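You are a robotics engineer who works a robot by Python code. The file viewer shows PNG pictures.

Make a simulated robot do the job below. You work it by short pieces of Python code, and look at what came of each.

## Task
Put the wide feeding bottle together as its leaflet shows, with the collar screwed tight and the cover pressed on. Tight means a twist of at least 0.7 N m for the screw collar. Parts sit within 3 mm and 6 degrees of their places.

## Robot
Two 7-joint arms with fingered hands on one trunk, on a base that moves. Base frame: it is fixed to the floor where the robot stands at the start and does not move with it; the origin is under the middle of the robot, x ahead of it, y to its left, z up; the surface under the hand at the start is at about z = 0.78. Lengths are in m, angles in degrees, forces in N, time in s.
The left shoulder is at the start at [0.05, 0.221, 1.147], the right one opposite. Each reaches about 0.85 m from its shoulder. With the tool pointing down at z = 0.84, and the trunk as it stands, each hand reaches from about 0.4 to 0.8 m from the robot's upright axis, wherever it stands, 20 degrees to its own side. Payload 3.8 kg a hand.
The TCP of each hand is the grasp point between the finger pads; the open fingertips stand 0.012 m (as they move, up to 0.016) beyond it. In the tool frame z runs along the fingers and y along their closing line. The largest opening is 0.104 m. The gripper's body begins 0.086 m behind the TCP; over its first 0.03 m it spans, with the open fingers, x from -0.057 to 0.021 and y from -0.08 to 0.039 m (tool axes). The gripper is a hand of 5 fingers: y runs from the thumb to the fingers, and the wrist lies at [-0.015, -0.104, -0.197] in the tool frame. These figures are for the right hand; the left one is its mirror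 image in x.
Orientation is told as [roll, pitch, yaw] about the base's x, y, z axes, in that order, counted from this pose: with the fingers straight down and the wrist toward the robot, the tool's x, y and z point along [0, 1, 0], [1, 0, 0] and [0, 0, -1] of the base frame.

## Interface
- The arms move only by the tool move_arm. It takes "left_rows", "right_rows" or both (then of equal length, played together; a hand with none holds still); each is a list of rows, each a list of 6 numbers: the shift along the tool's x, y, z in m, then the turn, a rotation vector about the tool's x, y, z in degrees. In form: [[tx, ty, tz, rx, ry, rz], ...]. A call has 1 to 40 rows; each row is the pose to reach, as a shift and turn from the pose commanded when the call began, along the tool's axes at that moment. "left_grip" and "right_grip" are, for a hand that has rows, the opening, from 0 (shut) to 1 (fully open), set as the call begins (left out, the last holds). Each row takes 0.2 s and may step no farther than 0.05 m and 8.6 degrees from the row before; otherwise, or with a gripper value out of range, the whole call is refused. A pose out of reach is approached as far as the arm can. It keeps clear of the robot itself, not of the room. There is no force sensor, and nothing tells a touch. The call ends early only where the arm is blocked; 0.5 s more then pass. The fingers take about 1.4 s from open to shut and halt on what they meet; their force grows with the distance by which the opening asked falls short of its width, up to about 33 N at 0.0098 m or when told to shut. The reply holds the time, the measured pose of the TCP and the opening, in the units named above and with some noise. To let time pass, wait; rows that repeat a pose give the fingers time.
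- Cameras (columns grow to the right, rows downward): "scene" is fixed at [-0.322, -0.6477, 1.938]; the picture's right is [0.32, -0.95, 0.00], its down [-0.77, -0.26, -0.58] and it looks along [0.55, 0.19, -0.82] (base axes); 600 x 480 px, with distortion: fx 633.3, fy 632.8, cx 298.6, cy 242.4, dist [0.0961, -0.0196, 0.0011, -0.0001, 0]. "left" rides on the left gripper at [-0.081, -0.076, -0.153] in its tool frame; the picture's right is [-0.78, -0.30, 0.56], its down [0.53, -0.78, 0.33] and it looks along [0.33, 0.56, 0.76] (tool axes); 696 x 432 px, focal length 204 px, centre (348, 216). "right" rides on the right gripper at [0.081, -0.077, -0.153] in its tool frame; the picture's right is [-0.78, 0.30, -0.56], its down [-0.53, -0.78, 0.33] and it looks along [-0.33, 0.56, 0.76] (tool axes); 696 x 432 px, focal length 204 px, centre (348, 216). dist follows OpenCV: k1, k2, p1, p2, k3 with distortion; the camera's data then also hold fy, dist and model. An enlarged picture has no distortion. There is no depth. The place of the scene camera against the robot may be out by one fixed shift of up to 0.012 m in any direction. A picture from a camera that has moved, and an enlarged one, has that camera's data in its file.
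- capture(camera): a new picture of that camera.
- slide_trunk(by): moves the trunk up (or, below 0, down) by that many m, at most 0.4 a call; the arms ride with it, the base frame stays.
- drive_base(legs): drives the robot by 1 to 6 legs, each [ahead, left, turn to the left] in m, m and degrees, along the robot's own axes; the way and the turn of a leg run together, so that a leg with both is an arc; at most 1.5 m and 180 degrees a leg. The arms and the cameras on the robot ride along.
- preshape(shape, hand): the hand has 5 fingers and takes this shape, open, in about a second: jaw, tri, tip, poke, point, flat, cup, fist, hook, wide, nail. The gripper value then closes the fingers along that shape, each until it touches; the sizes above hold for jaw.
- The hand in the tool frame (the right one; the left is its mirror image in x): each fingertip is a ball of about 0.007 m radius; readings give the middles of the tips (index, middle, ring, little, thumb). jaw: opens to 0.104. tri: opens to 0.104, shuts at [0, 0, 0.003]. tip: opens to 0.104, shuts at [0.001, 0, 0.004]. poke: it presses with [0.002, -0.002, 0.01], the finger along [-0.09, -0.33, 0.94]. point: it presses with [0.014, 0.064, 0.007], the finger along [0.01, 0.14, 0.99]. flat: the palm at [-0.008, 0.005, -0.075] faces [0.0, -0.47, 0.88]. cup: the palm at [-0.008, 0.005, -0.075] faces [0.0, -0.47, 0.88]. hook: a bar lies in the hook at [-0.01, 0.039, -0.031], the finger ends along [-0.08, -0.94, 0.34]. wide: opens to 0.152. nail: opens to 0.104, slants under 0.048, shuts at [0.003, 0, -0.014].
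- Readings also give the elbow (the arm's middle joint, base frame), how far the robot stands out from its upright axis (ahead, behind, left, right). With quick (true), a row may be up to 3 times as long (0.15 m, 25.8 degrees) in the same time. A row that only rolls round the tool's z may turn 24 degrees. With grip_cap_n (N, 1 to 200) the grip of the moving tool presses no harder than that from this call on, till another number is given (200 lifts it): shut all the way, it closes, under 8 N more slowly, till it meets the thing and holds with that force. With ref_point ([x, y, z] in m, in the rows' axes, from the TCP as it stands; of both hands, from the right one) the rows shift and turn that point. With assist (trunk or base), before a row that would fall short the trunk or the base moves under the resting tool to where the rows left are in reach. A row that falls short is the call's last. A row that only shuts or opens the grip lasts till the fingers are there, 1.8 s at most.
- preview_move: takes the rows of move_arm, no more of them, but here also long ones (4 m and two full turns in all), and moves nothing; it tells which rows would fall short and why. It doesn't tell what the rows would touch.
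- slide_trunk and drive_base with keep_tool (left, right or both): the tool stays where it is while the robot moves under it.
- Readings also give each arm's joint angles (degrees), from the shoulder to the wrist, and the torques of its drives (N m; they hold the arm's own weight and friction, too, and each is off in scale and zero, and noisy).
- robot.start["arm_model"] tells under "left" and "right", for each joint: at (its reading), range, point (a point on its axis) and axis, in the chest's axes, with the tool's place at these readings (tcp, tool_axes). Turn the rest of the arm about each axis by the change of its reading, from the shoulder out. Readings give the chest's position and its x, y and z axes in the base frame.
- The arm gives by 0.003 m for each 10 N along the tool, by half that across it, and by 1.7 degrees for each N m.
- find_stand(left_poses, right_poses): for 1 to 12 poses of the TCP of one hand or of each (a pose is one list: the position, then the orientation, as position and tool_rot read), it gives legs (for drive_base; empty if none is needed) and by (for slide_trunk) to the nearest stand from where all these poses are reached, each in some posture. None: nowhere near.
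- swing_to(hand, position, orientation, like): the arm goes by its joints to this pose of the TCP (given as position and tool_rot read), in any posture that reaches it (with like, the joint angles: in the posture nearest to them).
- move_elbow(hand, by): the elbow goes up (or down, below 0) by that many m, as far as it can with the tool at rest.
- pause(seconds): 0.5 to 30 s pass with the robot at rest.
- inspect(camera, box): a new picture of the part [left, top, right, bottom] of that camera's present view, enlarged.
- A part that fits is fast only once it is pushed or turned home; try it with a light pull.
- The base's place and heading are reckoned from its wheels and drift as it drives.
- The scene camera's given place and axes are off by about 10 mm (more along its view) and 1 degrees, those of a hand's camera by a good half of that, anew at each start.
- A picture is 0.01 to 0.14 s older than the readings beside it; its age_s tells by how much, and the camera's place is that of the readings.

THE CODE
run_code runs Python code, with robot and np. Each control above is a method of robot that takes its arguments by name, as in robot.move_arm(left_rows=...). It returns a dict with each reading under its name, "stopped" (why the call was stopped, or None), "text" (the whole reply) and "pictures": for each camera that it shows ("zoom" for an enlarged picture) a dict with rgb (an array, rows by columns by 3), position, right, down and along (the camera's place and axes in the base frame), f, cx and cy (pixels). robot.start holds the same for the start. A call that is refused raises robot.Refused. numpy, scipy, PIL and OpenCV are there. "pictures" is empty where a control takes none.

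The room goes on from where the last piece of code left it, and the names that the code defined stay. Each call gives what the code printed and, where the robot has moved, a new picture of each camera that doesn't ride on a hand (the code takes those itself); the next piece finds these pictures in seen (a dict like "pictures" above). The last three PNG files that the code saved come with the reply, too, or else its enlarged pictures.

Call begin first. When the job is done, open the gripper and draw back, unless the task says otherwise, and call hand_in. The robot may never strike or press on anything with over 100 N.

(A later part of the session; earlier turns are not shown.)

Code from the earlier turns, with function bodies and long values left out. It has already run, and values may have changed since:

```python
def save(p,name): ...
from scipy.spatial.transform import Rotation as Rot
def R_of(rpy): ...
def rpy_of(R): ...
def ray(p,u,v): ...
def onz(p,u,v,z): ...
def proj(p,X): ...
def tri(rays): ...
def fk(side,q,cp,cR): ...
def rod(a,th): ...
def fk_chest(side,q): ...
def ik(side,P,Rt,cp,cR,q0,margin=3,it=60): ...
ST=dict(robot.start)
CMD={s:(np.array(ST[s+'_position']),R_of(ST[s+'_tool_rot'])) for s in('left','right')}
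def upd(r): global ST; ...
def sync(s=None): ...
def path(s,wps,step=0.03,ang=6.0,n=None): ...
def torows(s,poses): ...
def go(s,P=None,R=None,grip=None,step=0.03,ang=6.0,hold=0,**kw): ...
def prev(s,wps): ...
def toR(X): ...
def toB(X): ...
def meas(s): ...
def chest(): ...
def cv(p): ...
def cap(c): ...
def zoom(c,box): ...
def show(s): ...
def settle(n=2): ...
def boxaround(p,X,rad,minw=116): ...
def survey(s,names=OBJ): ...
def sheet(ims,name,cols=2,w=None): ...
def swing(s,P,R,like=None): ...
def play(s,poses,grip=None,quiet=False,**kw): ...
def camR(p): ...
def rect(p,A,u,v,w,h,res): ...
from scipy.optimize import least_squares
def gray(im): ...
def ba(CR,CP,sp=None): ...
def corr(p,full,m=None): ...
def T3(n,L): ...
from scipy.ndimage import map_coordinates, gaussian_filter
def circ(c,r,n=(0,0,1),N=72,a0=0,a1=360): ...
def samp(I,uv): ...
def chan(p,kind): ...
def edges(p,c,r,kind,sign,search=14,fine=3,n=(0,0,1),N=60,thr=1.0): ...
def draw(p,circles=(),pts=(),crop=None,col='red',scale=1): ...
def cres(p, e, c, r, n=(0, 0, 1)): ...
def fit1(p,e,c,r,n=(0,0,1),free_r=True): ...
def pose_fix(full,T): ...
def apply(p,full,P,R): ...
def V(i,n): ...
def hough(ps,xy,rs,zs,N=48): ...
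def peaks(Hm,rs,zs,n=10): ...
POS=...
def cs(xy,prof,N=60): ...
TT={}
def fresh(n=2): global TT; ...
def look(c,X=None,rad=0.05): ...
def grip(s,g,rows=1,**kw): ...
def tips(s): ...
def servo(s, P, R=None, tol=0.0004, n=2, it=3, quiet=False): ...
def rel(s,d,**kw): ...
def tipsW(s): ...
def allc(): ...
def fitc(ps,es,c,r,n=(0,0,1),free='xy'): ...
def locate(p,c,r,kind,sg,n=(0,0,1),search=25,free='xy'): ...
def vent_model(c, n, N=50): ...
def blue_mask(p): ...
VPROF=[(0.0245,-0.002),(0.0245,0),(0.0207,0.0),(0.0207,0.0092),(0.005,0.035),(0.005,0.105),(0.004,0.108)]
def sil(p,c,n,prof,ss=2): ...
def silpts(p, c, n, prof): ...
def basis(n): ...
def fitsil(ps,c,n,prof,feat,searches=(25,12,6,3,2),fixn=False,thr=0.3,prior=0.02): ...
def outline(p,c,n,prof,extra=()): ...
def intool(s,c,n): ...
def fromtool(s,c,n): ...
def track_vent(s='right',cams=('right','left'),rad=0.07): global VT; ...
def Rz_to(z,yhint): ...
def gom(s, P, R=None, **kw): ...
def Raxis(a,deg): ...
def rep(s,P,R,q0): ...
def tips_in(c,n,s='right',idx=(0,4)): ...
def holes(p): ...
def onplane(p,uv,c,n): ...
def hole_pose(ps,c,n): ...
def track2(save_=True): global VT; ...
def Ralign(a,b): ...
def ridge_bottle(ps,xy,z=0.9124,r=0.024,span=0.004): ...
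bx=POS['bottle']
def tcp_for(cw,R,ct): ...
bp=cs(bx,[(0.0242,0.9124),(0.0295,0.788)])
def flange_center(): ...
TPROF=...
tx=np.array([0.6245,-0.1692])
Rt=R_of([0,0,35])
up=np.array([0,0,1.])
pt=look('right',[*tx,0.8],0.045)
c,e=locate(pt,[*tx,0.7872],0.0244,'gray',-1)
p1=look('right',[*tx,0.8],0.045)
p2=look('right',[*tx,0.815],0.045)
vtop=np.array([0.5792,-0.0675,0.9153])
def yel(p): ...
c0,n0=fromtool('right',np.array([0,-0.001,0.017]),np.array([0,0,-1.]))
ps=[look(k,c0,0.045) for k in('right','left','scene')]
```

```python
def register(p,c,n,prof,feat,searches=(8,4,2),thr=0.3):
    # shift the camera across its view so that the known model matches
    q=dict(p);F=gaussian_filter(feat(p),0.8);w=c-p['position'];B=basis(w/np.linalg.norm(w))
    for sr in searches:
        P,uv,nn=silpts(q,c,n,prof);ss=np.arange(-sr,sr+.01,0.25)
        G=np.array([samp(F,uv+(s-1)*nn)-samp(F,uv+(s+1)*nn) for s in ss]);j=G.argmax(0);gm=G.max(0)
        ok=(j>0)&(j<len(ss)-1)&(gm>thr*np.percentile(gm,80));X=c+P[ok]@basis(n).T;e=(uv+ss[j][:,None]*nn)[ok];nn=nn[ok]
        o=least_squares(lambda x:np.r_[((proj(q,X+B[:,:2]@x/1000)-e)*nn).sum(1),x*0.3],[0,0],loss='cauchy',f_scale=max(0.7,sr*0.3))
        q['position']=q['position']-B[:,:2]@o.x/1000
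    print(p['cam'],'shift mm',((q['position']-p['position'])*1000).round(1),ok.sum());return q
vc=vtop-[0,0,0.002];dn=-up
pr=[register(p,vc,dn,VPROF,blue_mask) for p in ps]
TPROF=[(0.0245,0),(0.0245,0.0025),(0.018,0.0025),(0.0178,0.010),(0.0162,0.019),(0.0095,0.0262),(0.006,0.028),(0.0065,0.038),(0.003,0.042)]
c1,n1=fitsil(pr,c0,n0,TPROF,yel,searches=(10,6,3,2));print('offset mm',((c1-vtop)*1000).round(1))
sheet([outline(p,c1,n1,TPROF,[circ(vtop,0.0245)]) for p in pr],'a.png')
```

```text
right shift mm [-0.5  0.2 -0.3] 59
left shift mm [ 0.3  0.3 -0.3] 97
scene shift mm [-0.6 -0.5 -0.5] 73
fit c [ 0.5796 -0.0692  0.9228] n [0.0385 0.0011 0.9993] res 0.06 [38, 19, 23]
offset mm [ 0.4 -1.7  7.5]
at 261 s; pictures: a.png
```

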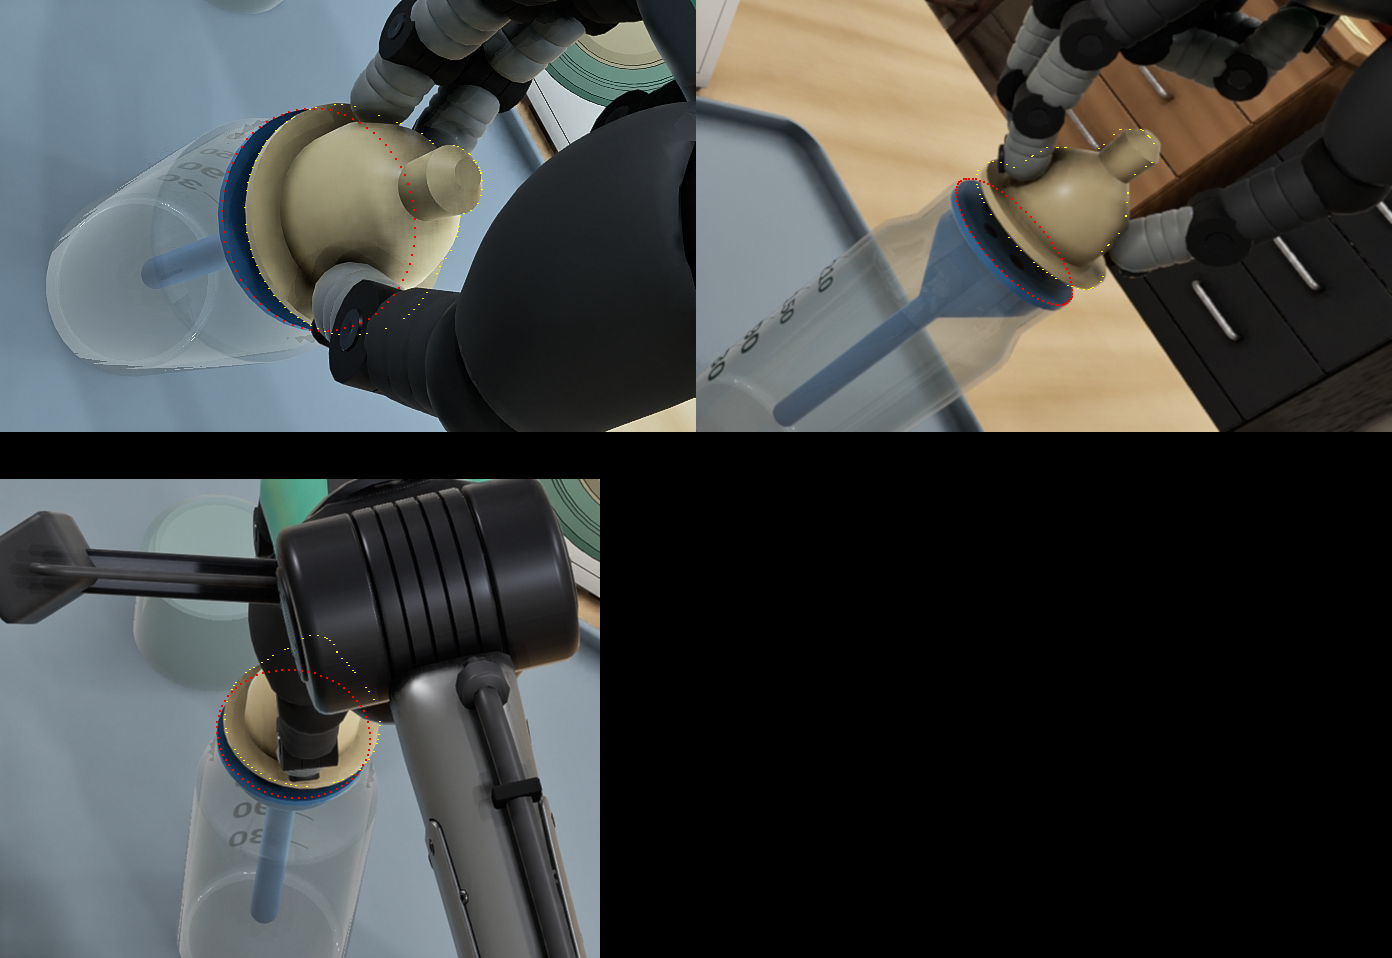

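```python
def move_obj(s,c,n,ct,frac=1.0,**kw):
    D=Ralign(n,up);D=Rot.from_rotvec(Rot.from_matrix(D).as_rotvec()*frac).as_matrix()
    Pm=TT[s][0];Pn=ct+D@(Pm-c)
    return go(s,CMD[s][0]+Pn-Pm,D@CMD[s][1],**kw)
move_obj('right',c1,n1,vtop+[0,0,0.003],frac=0.7,step=0.003);fresh(2)
ps=[look(k,vtop+[0,0,0.005],0.04) for k in('right','left','scene')]
pr=[register(p,vc,dn,VPROF,blue_mask,searches=(5,3,2)) for p in ps]
c1,n1=fitsil(pr,vtop+[0,0,0.003],up,TPROF,yel,searches=(8,4,3,2));print('offset mm',((c1-vtop)*1000).round(1))
sheet([outline(p,c1,n1,TPROF,[circ(vtop,0.0245)]) for p in pr],'a.png')
```

```text
right t 261.5 p [ 0.5781 -0.0663  0.9372] rpy [-0.6 -1.4 35.2] open 0.0264 err mm [-0.2 -0.5 -1.3] deg [0.3 0.1 0.2] q [73.8, 37.2, -60.7, 97.1, 60.1, -68.8, 17.7] elb [ 0.28 -0.38  1.06] 
right shift mm [0.2 0.2 0.1] 71
left shift mm [ 0.3  0.3 -0.4] 84
scene shift mm [ 0.2 -0.1  0.1] 77
fit c [ 0.5798 -0.0671  0.9192] n [-0.0364  0.0119  0.9993] res 0.05 [29, 23, 36]
offset mm [0.6 0.4 3.9]
at 263 s; pictures: scene, a.png
```

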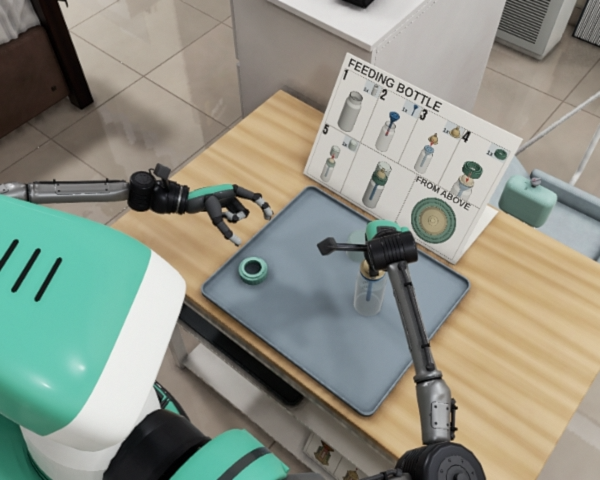

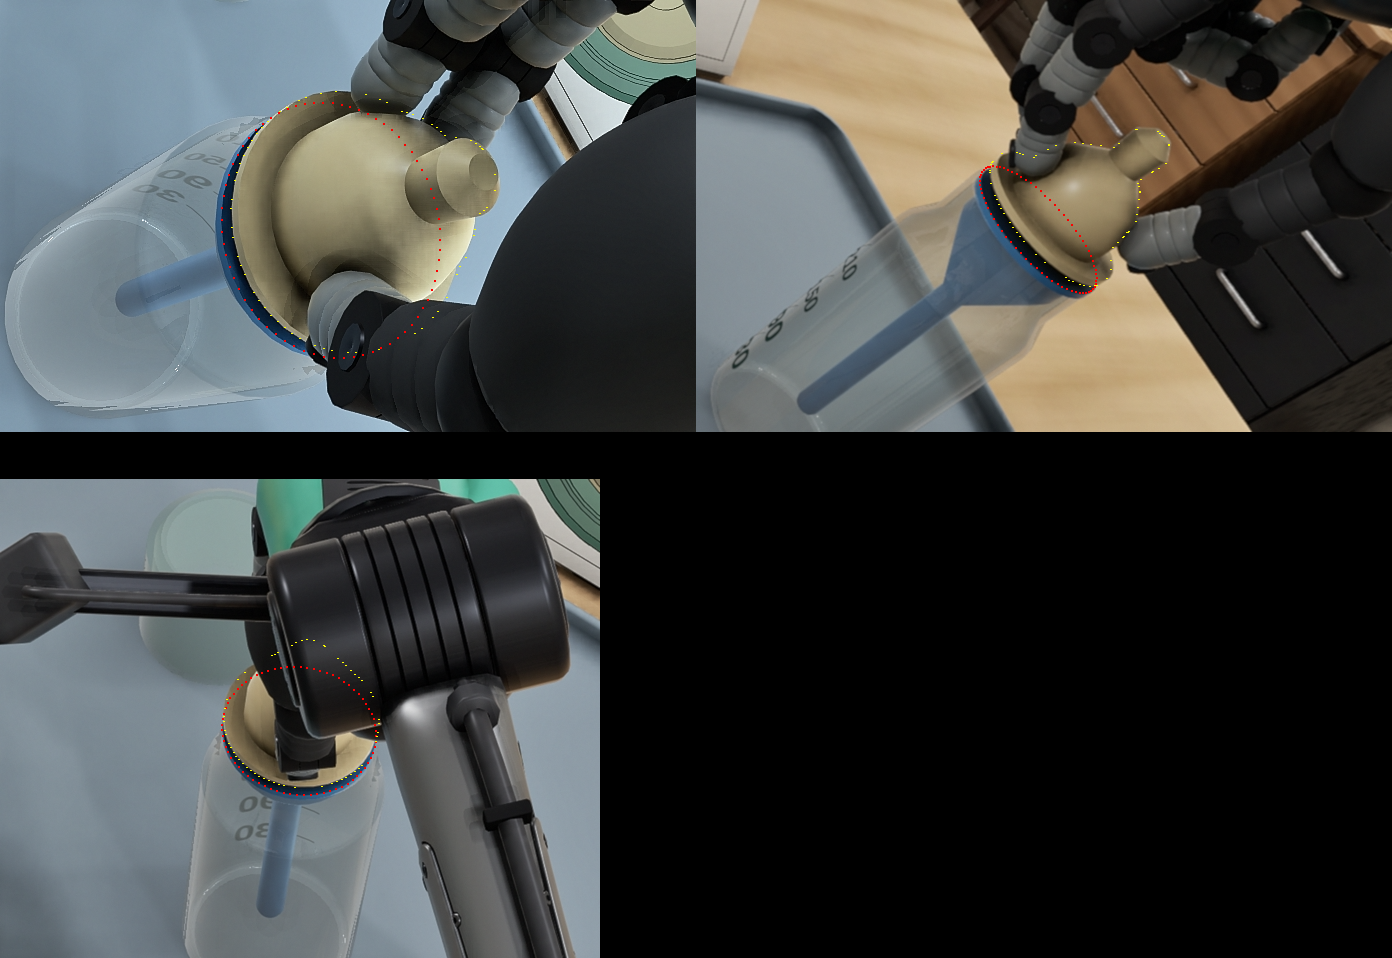

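```python
move_obj('right',c1,n1,vtop+[0.0001,0.0,0.0],frac=0.45,step=0.002,hold=1)
grip('right',0.33);grip('right',0.55)
rel('right',[0,0,0.05],step=0.012);fresh(2)
ps=[look(k,vtop+[0,0,0.005],0.04) for k in('right','left','scene')]
pr=[register(p,vc,dn,VPROF,blue_mask,searches=(5,3,2)) for p in ps]
c1,n1=fitsil(pr,vtop,up,TPROF,yel,searches=(8,4,3,2),fixn=True);print('offset mm',((c1-vtop)*1000).round(1))
sheet([outline(p,c1,n1,TPROF,[circ(vtop,0.0245)]) for p in pr],'a.png')
```

```text
right t 263.3 p [ 0.5775 -0.0675  0.9351] rpy [-0.2 -1.  35.2] open 0.0264 err mm [-0.6 -1.2  0.4] deg [ 0.1 -0.3  0.2] q [73.6, 37.1, -60.7, 96.7, 60.5, -68.9, 17.5] elb [ 0.28 -0.38  1.05] 
right t 267.0 p [ 0.5782 -0.0667  0.9836] rpy [-0.2 -1.  35.2] open 0.0558 err mm [ 0.1 -0.4 -1.1] deg [ 0.1 -0.3  0.2] q [78.1, 35.9, -58.1, 96.3, 63.7, -74.4, 17.3] elb [ 0.29 -0.37  1.07] 
right shift mm [ 0.6 -0.1  0.3] 45
left shift mm [ 0.4  0.3 -0.2] 101
scene shift mm [ 0.2 -0.   0.1] 71
fit c [ 0.5787 -0.0677  0.915 ] n [0. 0. 1.] res 0.13 [54, 19, 49]
offset mm [-0.5 -0.2 -0.3]
at 268 s; pictures: scene, a.png
```

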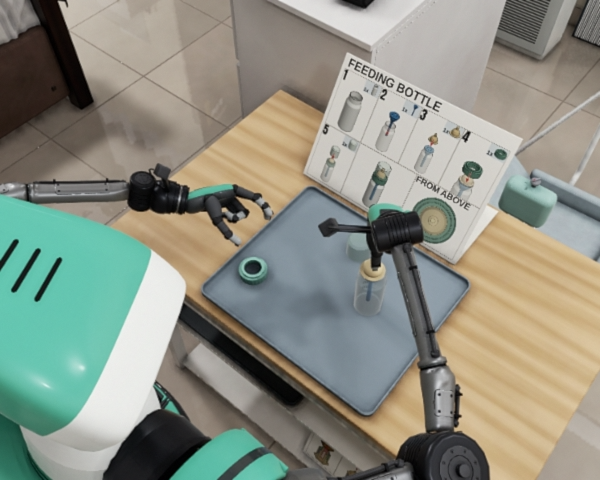

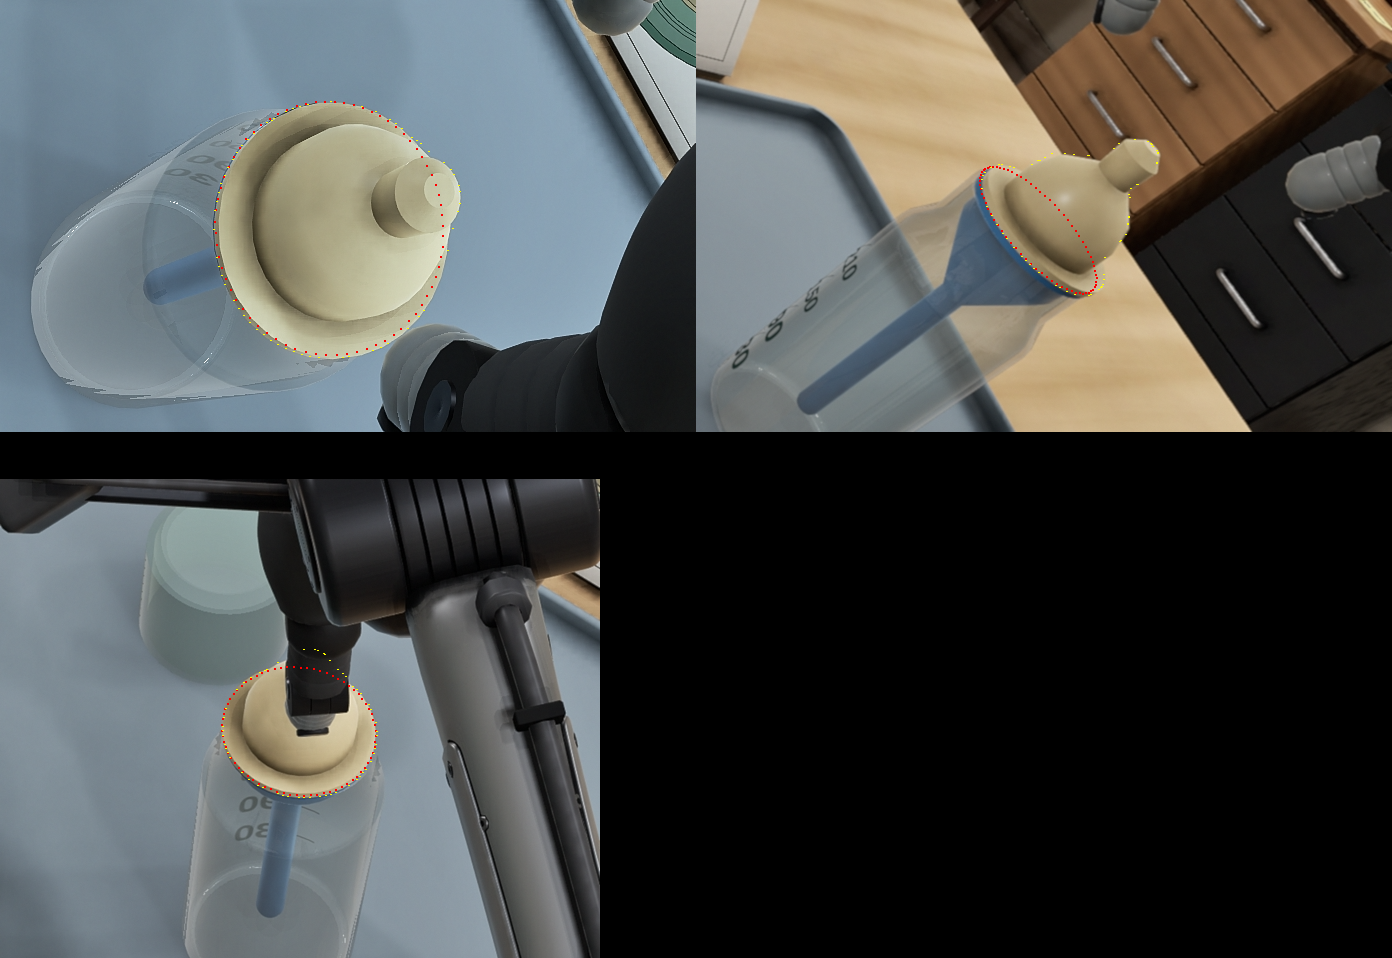

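```python
cp,cR=chest()
q=ST['left_joint angles']
q00=rep('left',[*bx,0.915],R_of([0,0,-30]),[75,35,-55,95,60,-70,15])
for sg in(1,-1):
    q=q00
    for yaw in range(-30,sg*200,sg*10):
        q2,e=ik('left',[*bx,0.915],R_of([0,0,yaw]),cp,cR,q)
        if e>1e-3: break
        q=q2
    print('left yaw limit',yaw-sg*10,q.round(0))
Rh=R_of([80,0,0])
go('right',[0.585,-0.16,0.99],[10,0,30],grip=0.95)
go('right',[0.58,-0.16,0.93],Rh)
go('right',[0.5794,-0.14,0.856],Rh,step=0.02);fresh(3)
ps=[look(k,[*bx,0.88],0.08) for k in('right','left','scene')]
pr=[register(p,vc,dn,VPROF,blue_mask,searches=(8,3,2)) for p in ps]
sheet([outline(p,vc,dn,VPROF,bp+[tipsW('right')]) for p in ps],'a.png')
```

```text
[ 0.579 -0.068  0.915] q [ 76.  14. -66.  83.  46. -72.  32.] err 0.0002 elbow [0.32 0.27 1.04] wrist [ 0.496 -0.003  1.112] cam [ 0.472 -0.1    1.068]
left yaw limit 60 [  82.  -18.  -65.   43.   21. -112.  106.]
left yaw limit -110 [ 87.  -6. -59.  29.  93. -88. -79.]
right t 269.4 p [ 0.5854 -0.1599  0.9908] rpy [ 9.9  0.1 30. ] open 0.0949 err mm [0.4 0.1 0.8] deg [-0.1  0.   0. ] q [74.3, 46.9, -50.8, 92.1, 77.6, -73.0, 10.0] elb [ 0.25 -0.42  1.07] 
right t 272.6 p [ 0.5805 -0.1607  0.9301] rpy [80.3 -0.1  0. ] open 0.0949 err mm [ 0.5 -0.7  0.1] deg [ 0.3 -0.1  0. ] q [30.4, 46.0, -25.0, 87.5, 125.0, -38.5, 6.8] elb [ 0.15 -0.42  0.96] 
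right t 273.8 p [ 0.5801 -0.1411  0.8562] rpy [80.2 -0.1  0. ] open 0.0949 err mm [ 0.7 -1.1  0.2] deg [ 0.2 -0.1  0. ] q [27.4, 36.8, -24.2, 78.6, 124.4, -40.6, -4.4] elb [ 0.15 -0.39  0.92] 
right shift mm [-0.2  0.2  0.5] 98
left shift mm [ 0.3  0.2 -0.2] 101
scene shift mm [ 0.3 -0.1  0.1] 71
at 275 s; pictures: scene, a.png
```

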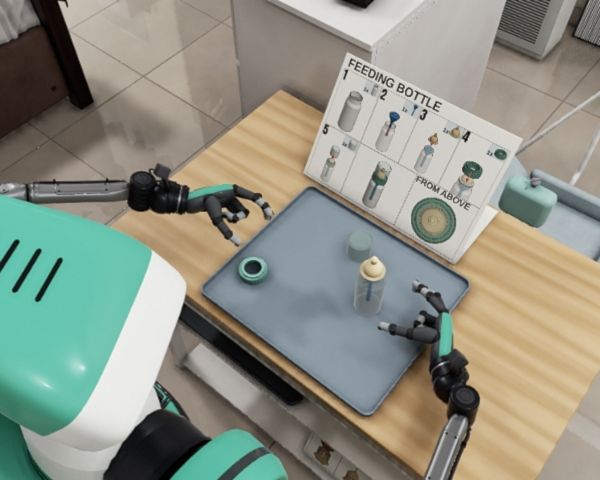

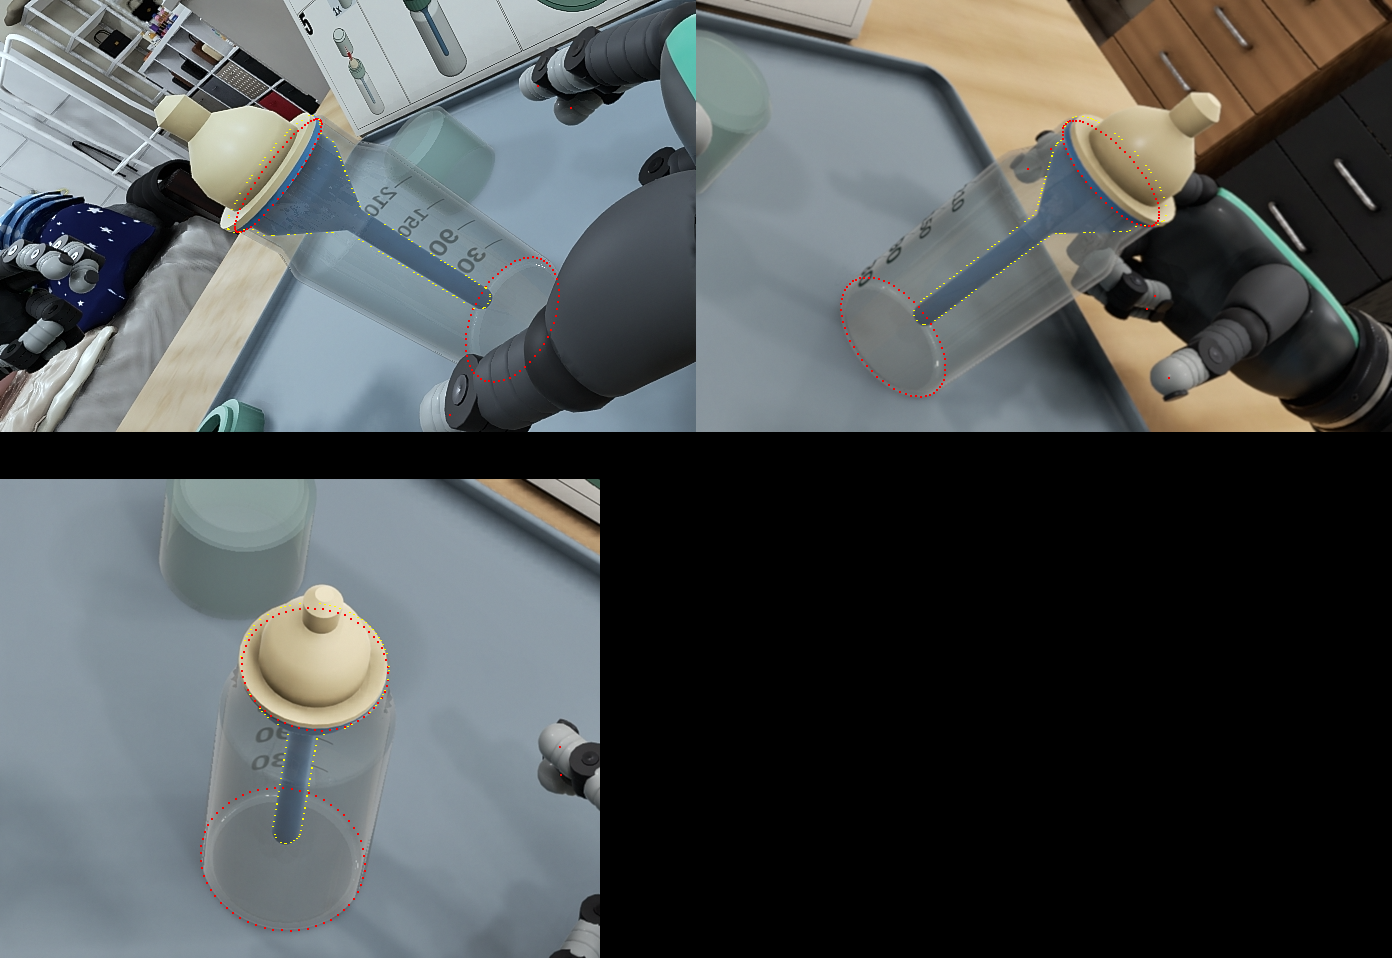

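```python
go('right',[0.5794,-0.085,0.856],Rh,step=0.012)
go('right',[0.5792,-0.0705,0.856],Rh,step=0.005,grip=0.72);fresh(3)
ps=[look(k,[*bx,0.88],0.08) for k in('right','left','scene')]
pr=[register(p,vc,dn,VPROF,blue_mask,searches=(8,3,2)) for p in ps]
w=tipsW('right');print((w-[*bx,0])*1000,np.linalg.norm(w[:,:2]-bx,axis=1)*1000)
sheet([outline(p,vc,dn,VPROF,bp+[tipsW('right')]) for p in ps],'a.png')
```

```text
right t 276.9 p [ 0.5803 -0.0853  0.857 ] rpy [80.1 -0.1  0. ] open 0.0949 err mm [ 0.9 -0.3  1. ] deg [ 0.1 -0.1  0. ] q [29.3, 34.6, -30.2, 82.2, 120.8, -33.2, -0.6] elb [ 0.16 -0.37  0.92] 
right t 277.9 p [ 0.58   -0.0695  0.8568] rpy [80.1  0.   0. ] open 0.0781 err mm [0.8 1.  0.8] deg [ 0.1 -0.  -0. ] q [29.8, 33.4, -31.5, 82.3, 119.5, -31.6, 0.3] elb [ 0.16 -0.37  0.92] 
right shift mm [-0.2 -0.2 -0.9] 82
left shift mm [ 0.4  0.2 -0.1] 94
scene shift mm [ 0.3 -0.   0.1] 73
[[ 45.7467   3.903  865.648 ]
 [ 44.5788   1.0007 847.2714]
 [ -7.0111 -60.3986 841.4523]
 [ -6.8932 -68.4835 831.1897]
 [-44.2364   1.1173 855.9275]] [45.9129 44.59   60.8042 68.8295 44.2505]
at 279 s; pictures: scene, a.png
```

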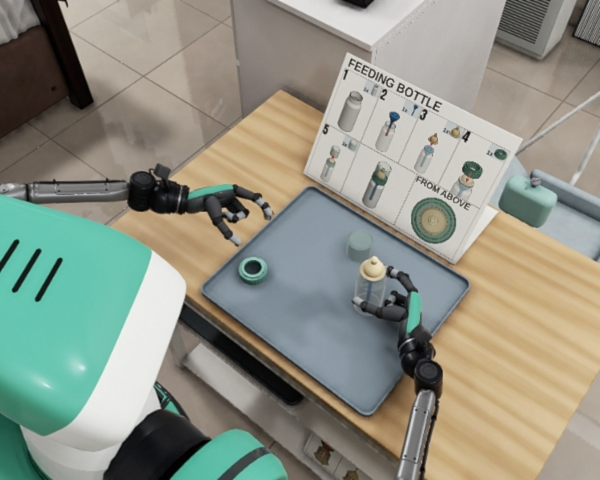

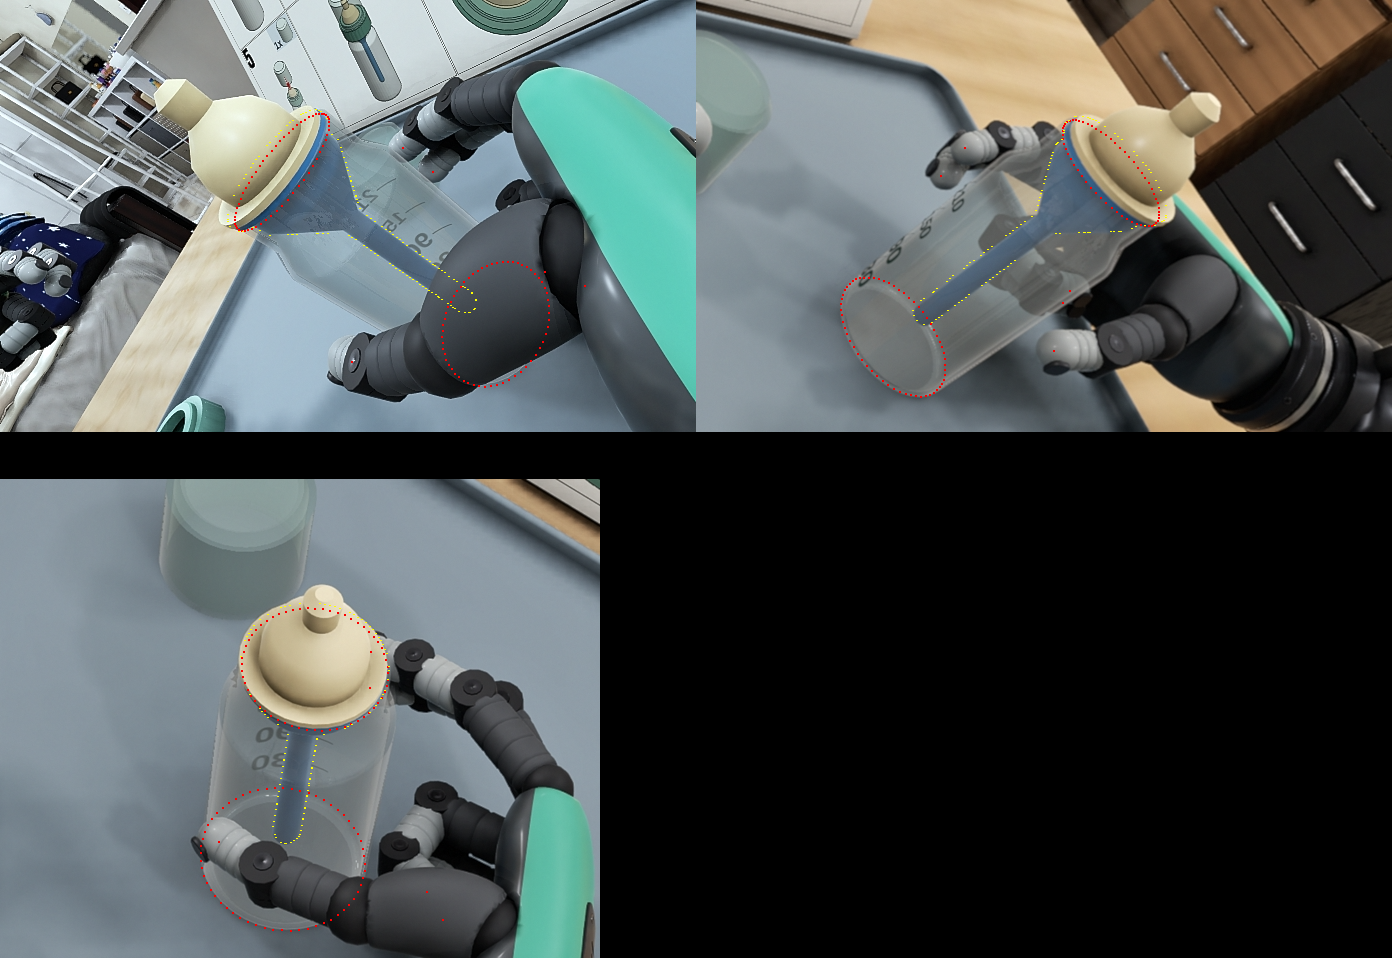

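```python
rel('right',[-0.0003,-0.0007,0],quiet=True)
grip('right',0.62);grip('right',0.0,grip_cap_n=5);fresh(1);print(ST['right_opening'],(tips('right')*1000).round(1).tolist())
grip('right',0.0,grip_cap_n=12);fresh(2);print(ST['right_opening'],(tips('right')*1000).round(1).tolist())
ps=[look(k,[*bx,0.88],0.08) for k in('right','left','scene')]
c,n=fitsil(ps,vc,dn,VPROF[2:],blue_mask,searches=(6,3,2))
c1,n1=fitsil(ps,vtop,up,TPROF,yel,searches=(8,4,3,2),fixn=True)
sheet([outline(p,c1,n1,TPROF,bp+[tipsW('right')]) for p in ps],'a.png')
```

```text
0.0542 [[9.2, 34.8, 4.3], [-8.9, 32.9, 3.8], [-25.8, -5.9, -60.9], [-35.5, -6.2, -66.8], [0.5, -37.2, 3.2]]
0.0525 [[8.2, 32.8, 4.8], [-9.0, 31.3, 3.9], [-25.3, -4.2, -64.4], [-36.8, -5.3, -68.9], [0.2, -35.8, 2.8]]
fit c [ 0.579  -0.0673  0.9122] n [-0.0028 -0.0011 -1.    ] res 0.17 [70, 18, 55]
fit c [ 0.5762 -0.0686  0.9153] n [0. 0. 1.] res 0.1 [12, 24, 51]
at 284 s; pictures: scene, a.png
```

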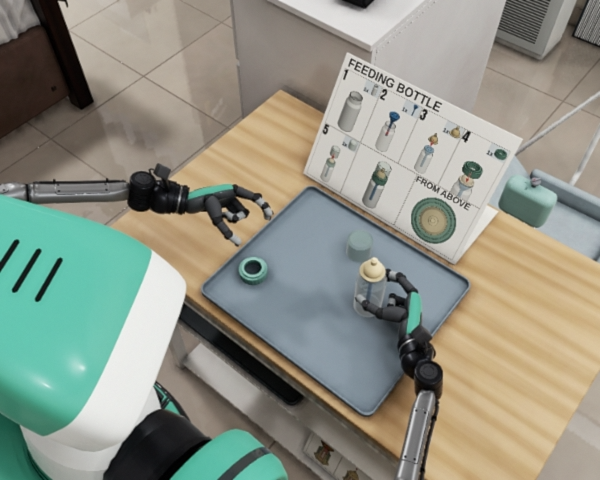

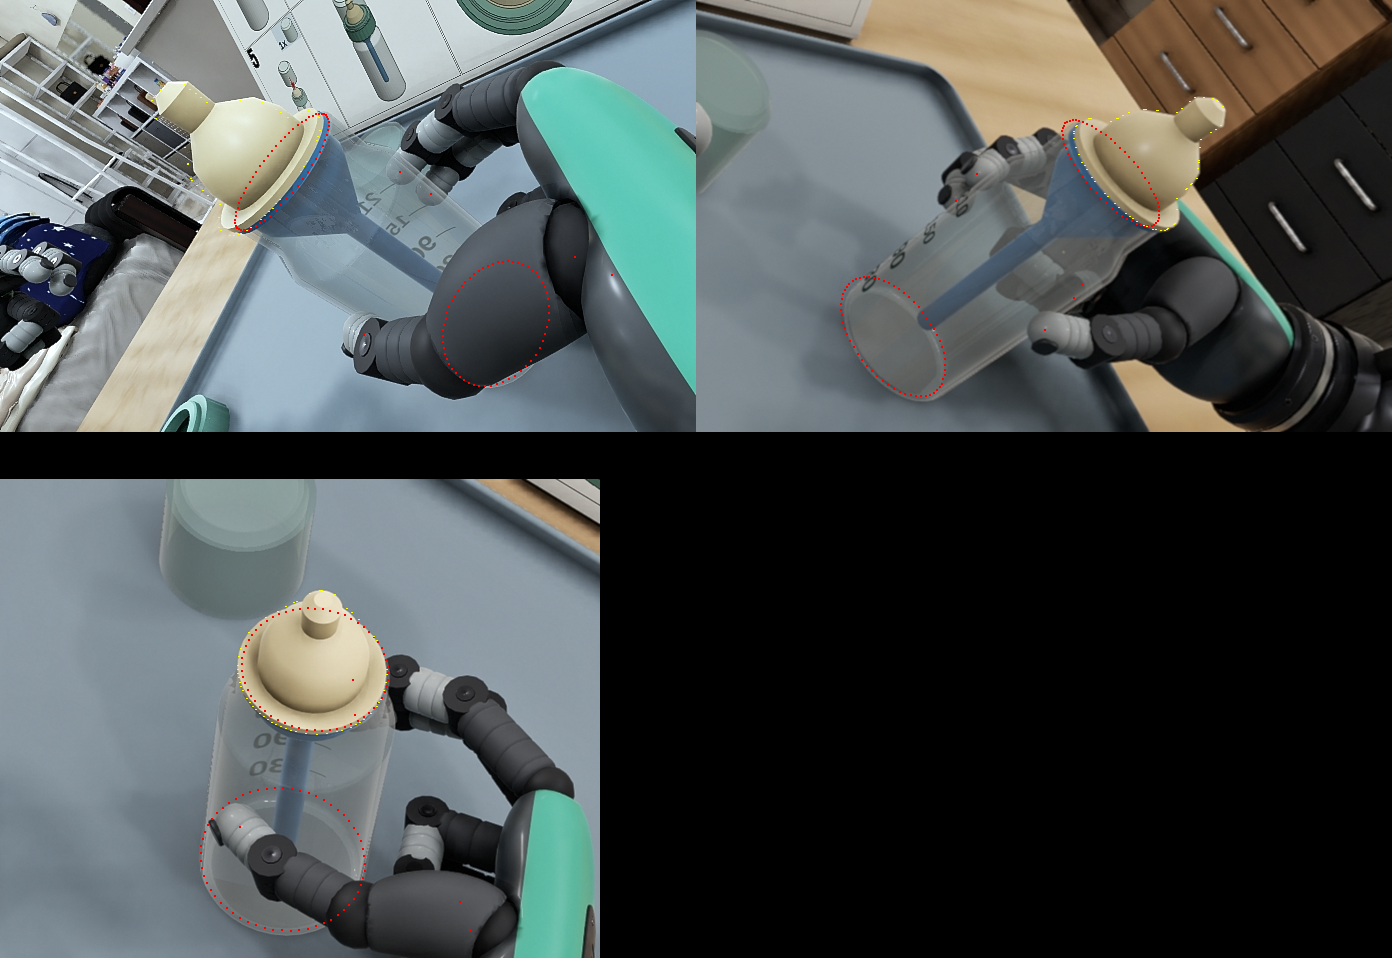

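```python
grip('right',0.0,grip_cap_n=22);fresh(1);print(ST['right_opening'],(tips('right')*1000).round(1).tolist())
grip('right',0.0,grip_cap_n=200);fresh(3);print(ST['right_opening'],(tips('right')*1000).round(1).tolist());show('right')
ps=[look(k,[*bx,0.915],0.045) for k in('right','left','scene')]
c1,n1=fitsil(ps[1:],c1,up,TPROF,yel,searches=(10,4,3,2),fixn=True)
sheet([outline(p,c1,n1,TPROF) for p in ps]+[draw(look('scene',[*bx,0.86],0.08),bp)],'a.png')
```

```text
0.0491 [[8.8, 32.7, 4.3], [-7.0, 32.0, 3.1], [-25.3, -4.2, -64.4], [-36.8, -5.3, -68.9], [0.2, -35.8, 2.8]]
0.0434 [[8.8, 32.7, 4.3], [-7.0, 32.0, 3.1], [-25.0, -4.8, -66.4], [-36.8, -5.3, -68.9], [1.7, -35.0, 3.6]]
right t 287.7 p [ 0.5801 -0.0717  0.856 ] rpy [80.1 -0.1  0. ] open 0.0434 err mm [ 1.2 -0.5 -0. ] deg [ 0.1 -0.1  0. ] q [29.6, 33.4, -31.3, 82.4, 119.6, -31.7, 0.2] elb [ 0.16 -0.37  0.92] 
fit c [ 0.5763 -0.0676  0.9155] n [0. 0. 1.] res 0.11 [25, 55]
at 288 s; pictures: scene, a.png
```

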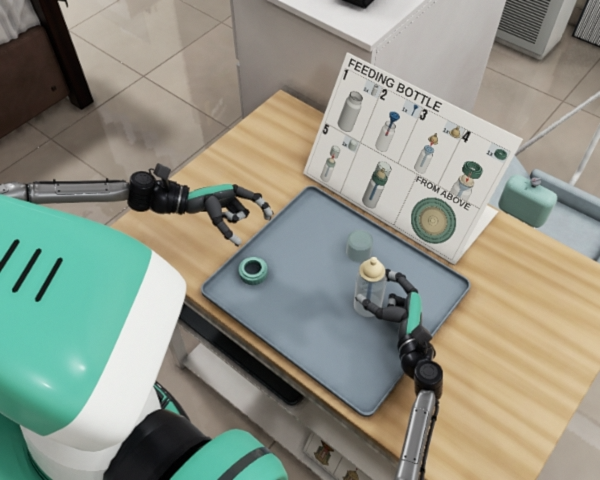

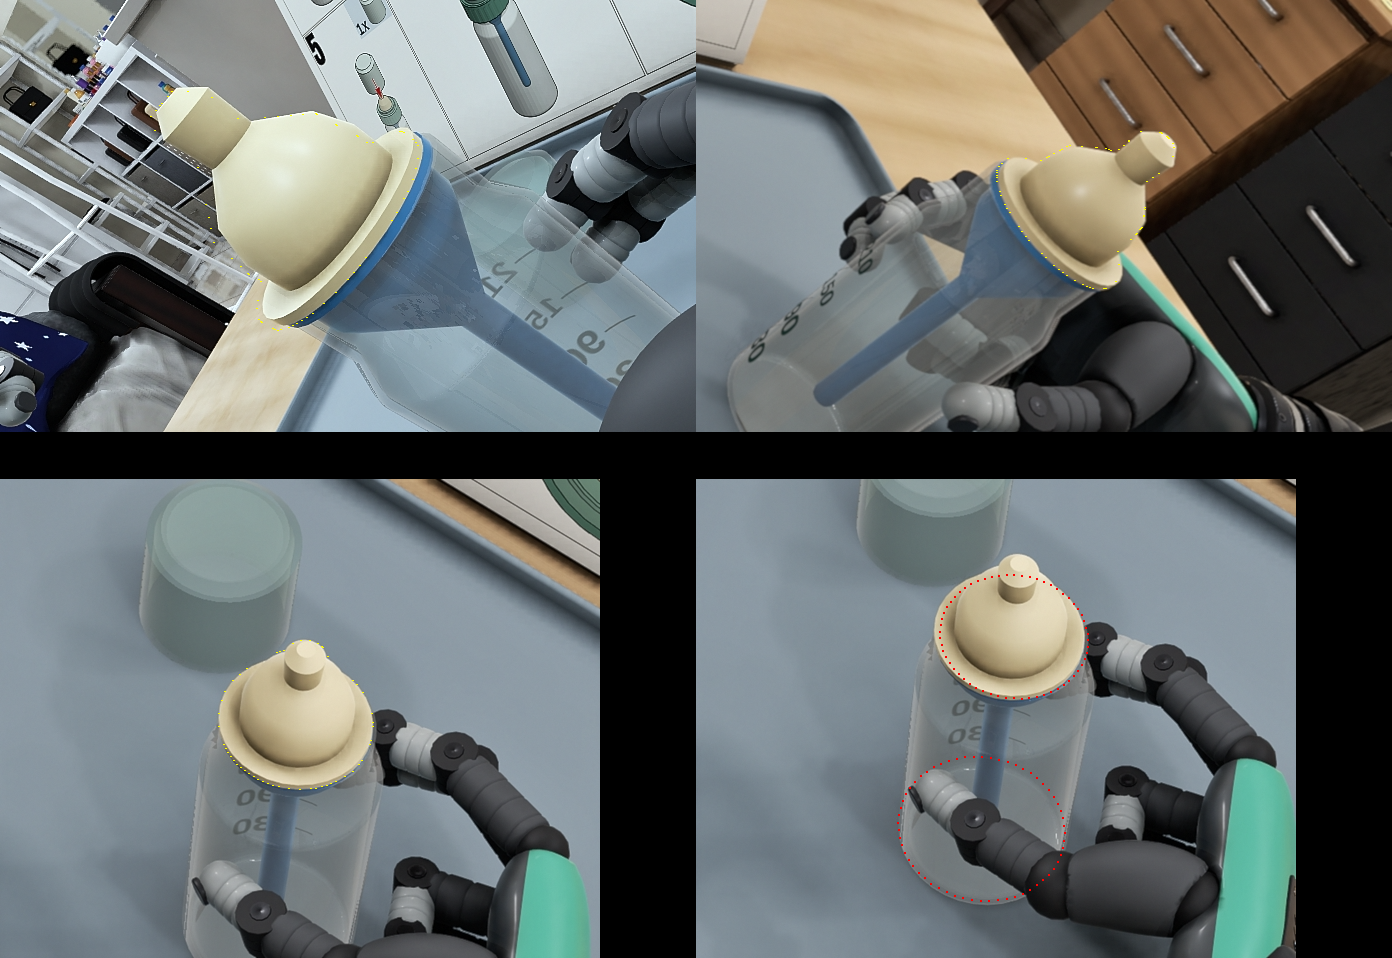

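```python
kx=POS['collar'];Rk=R_of([0,0,-20])
CMD['left']=(fresh(4)['left'][0],CMD['left'][1])
go('left',[*kx,0.90],Rk,grip=0.8)
go('left',[*kx,0.85],Rk,step=0.02);fresh(3)
p=look('left',[*kx,0.8],0.05);c,e=locate(p,[*kx,0.8085],0.0188,'gray',1);print('in tool',intool('left',c,up))
KPROF=[(0.0302,0),(0.0302,0.0187),(0.0248,0.0187),(0.0248,0.0228),(0.024,0.0238)]
sheet([outline(q,np.array([*c[:2],0.7847]),up,KPROF,[circ(c,0.0188),tipsW('left')]) for q in(p,look('right',[*kx,0.82],0.07))],'a.png')
```

```text
left t 292.8 p [0.4841 0.1652 0.9006] rpy [  0.1   0.2 -20. ] open 0.0845 err mm [-0.1 -0.3  0.6] deg [ 0.2  0.2 -0. ] q [82.3, 65.3, -81.3, 123.4, 56.4, -60.7, 44.6] elb [0.19 0.48 1.11] 
left t 293.8 p [0.4827 0.1637 0.849 ] rpy [  0.    0.3 -20. ] open 0.0845 err mm [-1.5 -1.8 -1. ] deg [ 0.1  0.3 -0. ] q [79.6, 64.5, -86.4, 121.7, 49.5, -55.4, 47.8] elb [0.19 0.47 1.1 ] 
left [0.483  0.1651 0.8085] 0.0188 [0. 0. 1.] res 0.05 pts 60
in tool (array([0.0013, 0.0004, 0.0404]), array([-0.    , -0.0052, -1.    ]))
at 295 s; pictures: scene, a.png
```

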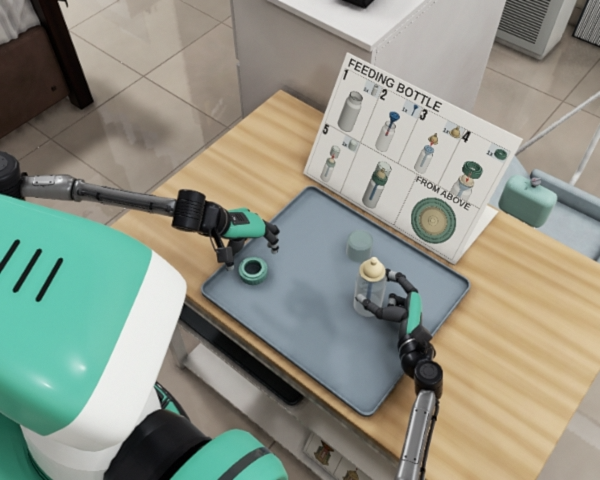

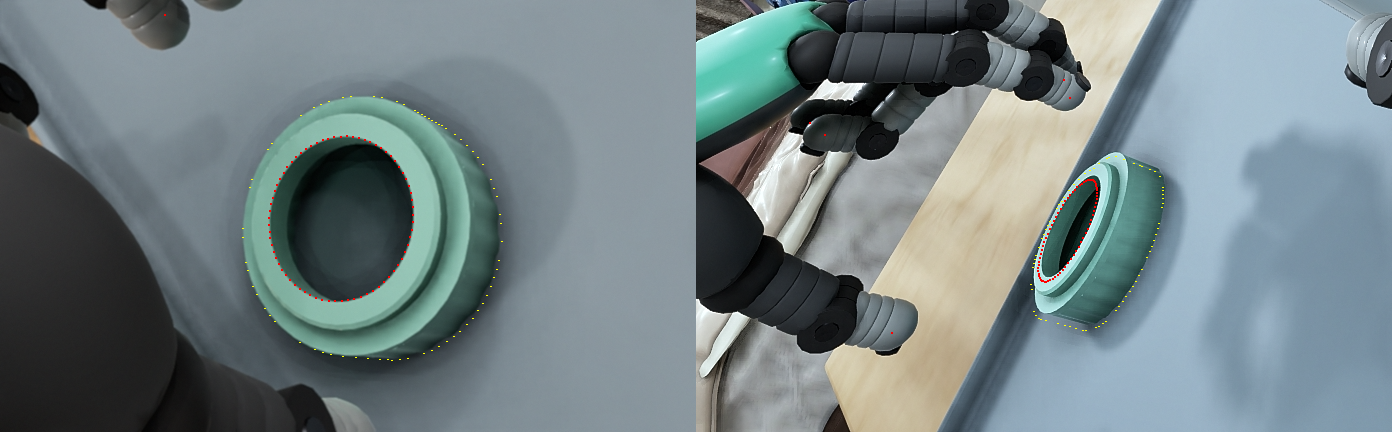

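```python
Pk=np.array([*kx,0.7992])+Rk@np.array([0.0013,0.0012,0])
go('left',Pk,Rk,step=0.012);fresh(3)
p=look('left',[*kx,0.8],0.05);c,e=locate(p,[*kx,0.8085],0.0188,'gray',1,free='xy');print('in tool',intool('left',c,up))
grip('left',0.65);grip('left',0.0,grip_cap_n=6);grip('left',0.0,grip_cap_n=12);fresh(1);print(ST['left_opening'],(tips('left')*1000).round(1).tolist())
rel('left',[0,0,0.02],step=0.006);fresh(2);print(ST['left_opening'],(tips('left')*1000).round(1).tolist())
def grn(p):
    f=p['rgb'].astype(float);return (f[...,1]-0.5*f[...,0]-0.5*f[...,2])/(f[...,1]+20)
def track_collar(c,n,cams=('left','right'),rad=0.05):
    # c = centre of the collar's bottom; uses the hole's rim and the outline
    ps=[look(k,c+0.012*n,rad) for k in cams]
    c,n=fitsil(ps,c,n,KPROF,grn,searches=(12,6,3,2));return c,n,ps
c,n,ps=track_collar(np.array([*kx,0.8047]),up);KT=intool('left',c,n);print('in tool',KT)
sheet([outline(q,c,n,KPROF,[circ(c+0.0238*n,0.0188,n),tipsW('left')]) for q in ps],'a.png')
```

```text
left t 296.7 p [0.4846 0.1668 0.7973] rpy [  0.    0.3 -20. ] open 0.0845 err mm [-1.2  0.4 -1.9] deg [ 0.1  0.3 -0. ] q [73.7, 62.2, -88.3, 117.2, 42.4, -50.3, 50.0] elb [0.2  0.47 1.08] 
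left [0.4826 0.1662 0.8085] 0.0188 [0. 0. 1.] res 0.05 pts 60
in tool (array([-0.0013, -0.0018, -0.011 ]), array([-0.    , -0.0052, -1.    ]))
0.0504 [[-9.4, 32.0, 3.8], [8.6, 31.8, 4.0], [25.2, -5.8, -65.2], [37.2, -5.9, -70.4], [-0.4, -35.7, 4.0]]
left t 303.4 p [0.4848 0.1663 0.8192] rpy [  0.1   0.3 -19.9] open 0.0504 err mm [-1. -0. -0.] deg [0.2 0.2 0.1] q [75.5, 63.2, -86.8, 119.1, 45.3, -52.5, 48.7] elb [0.19 0.47 1.08] 
0.0504 [[-9.4, 32.0, 3.8], [8.6, 31.8, 4.0], [25.0, -4.0, -64.4], [37.2, -5.9, -70.4], [-0.4, -35.7, 4.0]]
fit c [0.4844 0.1645 0.8048] n [0.0574 0.0481 0.9972] res 0.15 [32, 37]
in tool (array([-0.0017,  0.0002,  0.0141]), array([ 0.0647,  0.0324, -0.9974]))
at 304 s; pictures: scene, a.png
```

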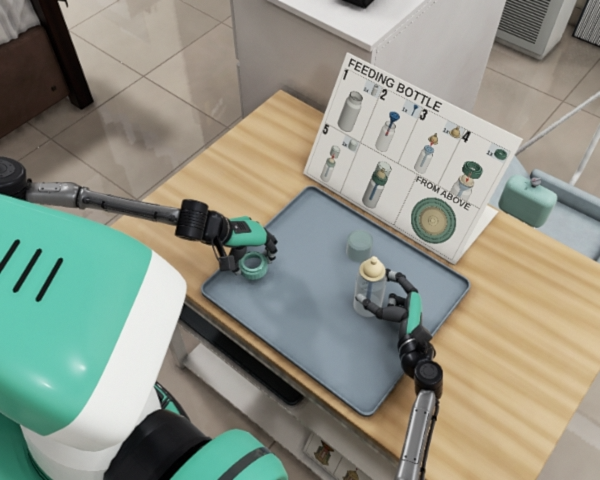

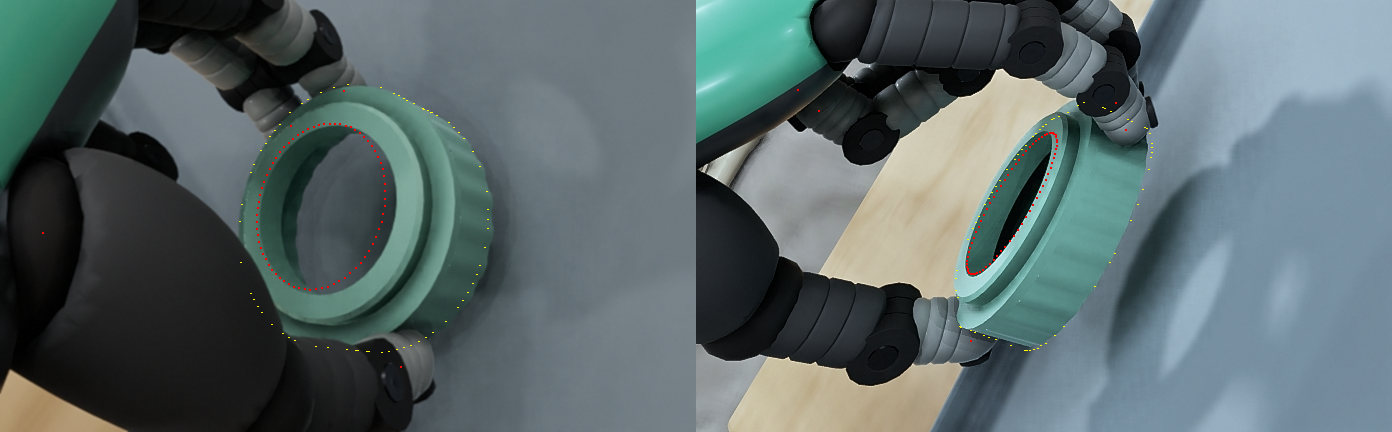

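```python
def fit_hole(ps,ct,n,search=20):
    # ct: centre of the hole's top rim
    es=[edges(p,ct,0.0188,'gray',1,search=search,n=n,fine=4)[0] for p in ps]
    ct,r,n,q=fitc(ps,es,ct,0.0188,n,'xyzn')
    for k in range(2):
        es=[edges(p,ct,0.0188,'gray',1,search=2,fine=3-k,n=n)[0] for p in ps];ct,r,n,q=fitc(ps,es,ct,0.0188,n,'xyzn')
    print('hole',ct,n,round(q,2),[len(e) for e in es]);return ct,n
ct,n=fit_hole(ps[:1],np.array([*kx,0.8285]),up);print('in tool',intool('left',ct,n));KT=intool('left',ct,n)
ct2,n2=fit_hole(ps,ct,n);print('in tool',intool('left',ct2,n2))
sheet([outline(q,ct-0.0238*n,n,KPROF,[circ(ct,0.0188,n),circ(ct-0.0051*n,0.03,n)]) for q in ps],'a.png')
```

```text
hole [0.4829 0.1644 0.8301] [0.0056 0.0181 0.9998] 0.05 [59]
in tool (array([-0.0023, -0.0013, -0.0111]), array([ 0.0189, -0.0061, -0.9998]))
hole [0.483  0.1644 0.8299] [-0.0008  0.0169  0.9999] 0.05 [59, 28]
in tool (array([-0.0022, -0.0012, -0.0109]), array([ 0.0156, -0.0118, -0.9998]))
at 304 s; pictures: a.png
```

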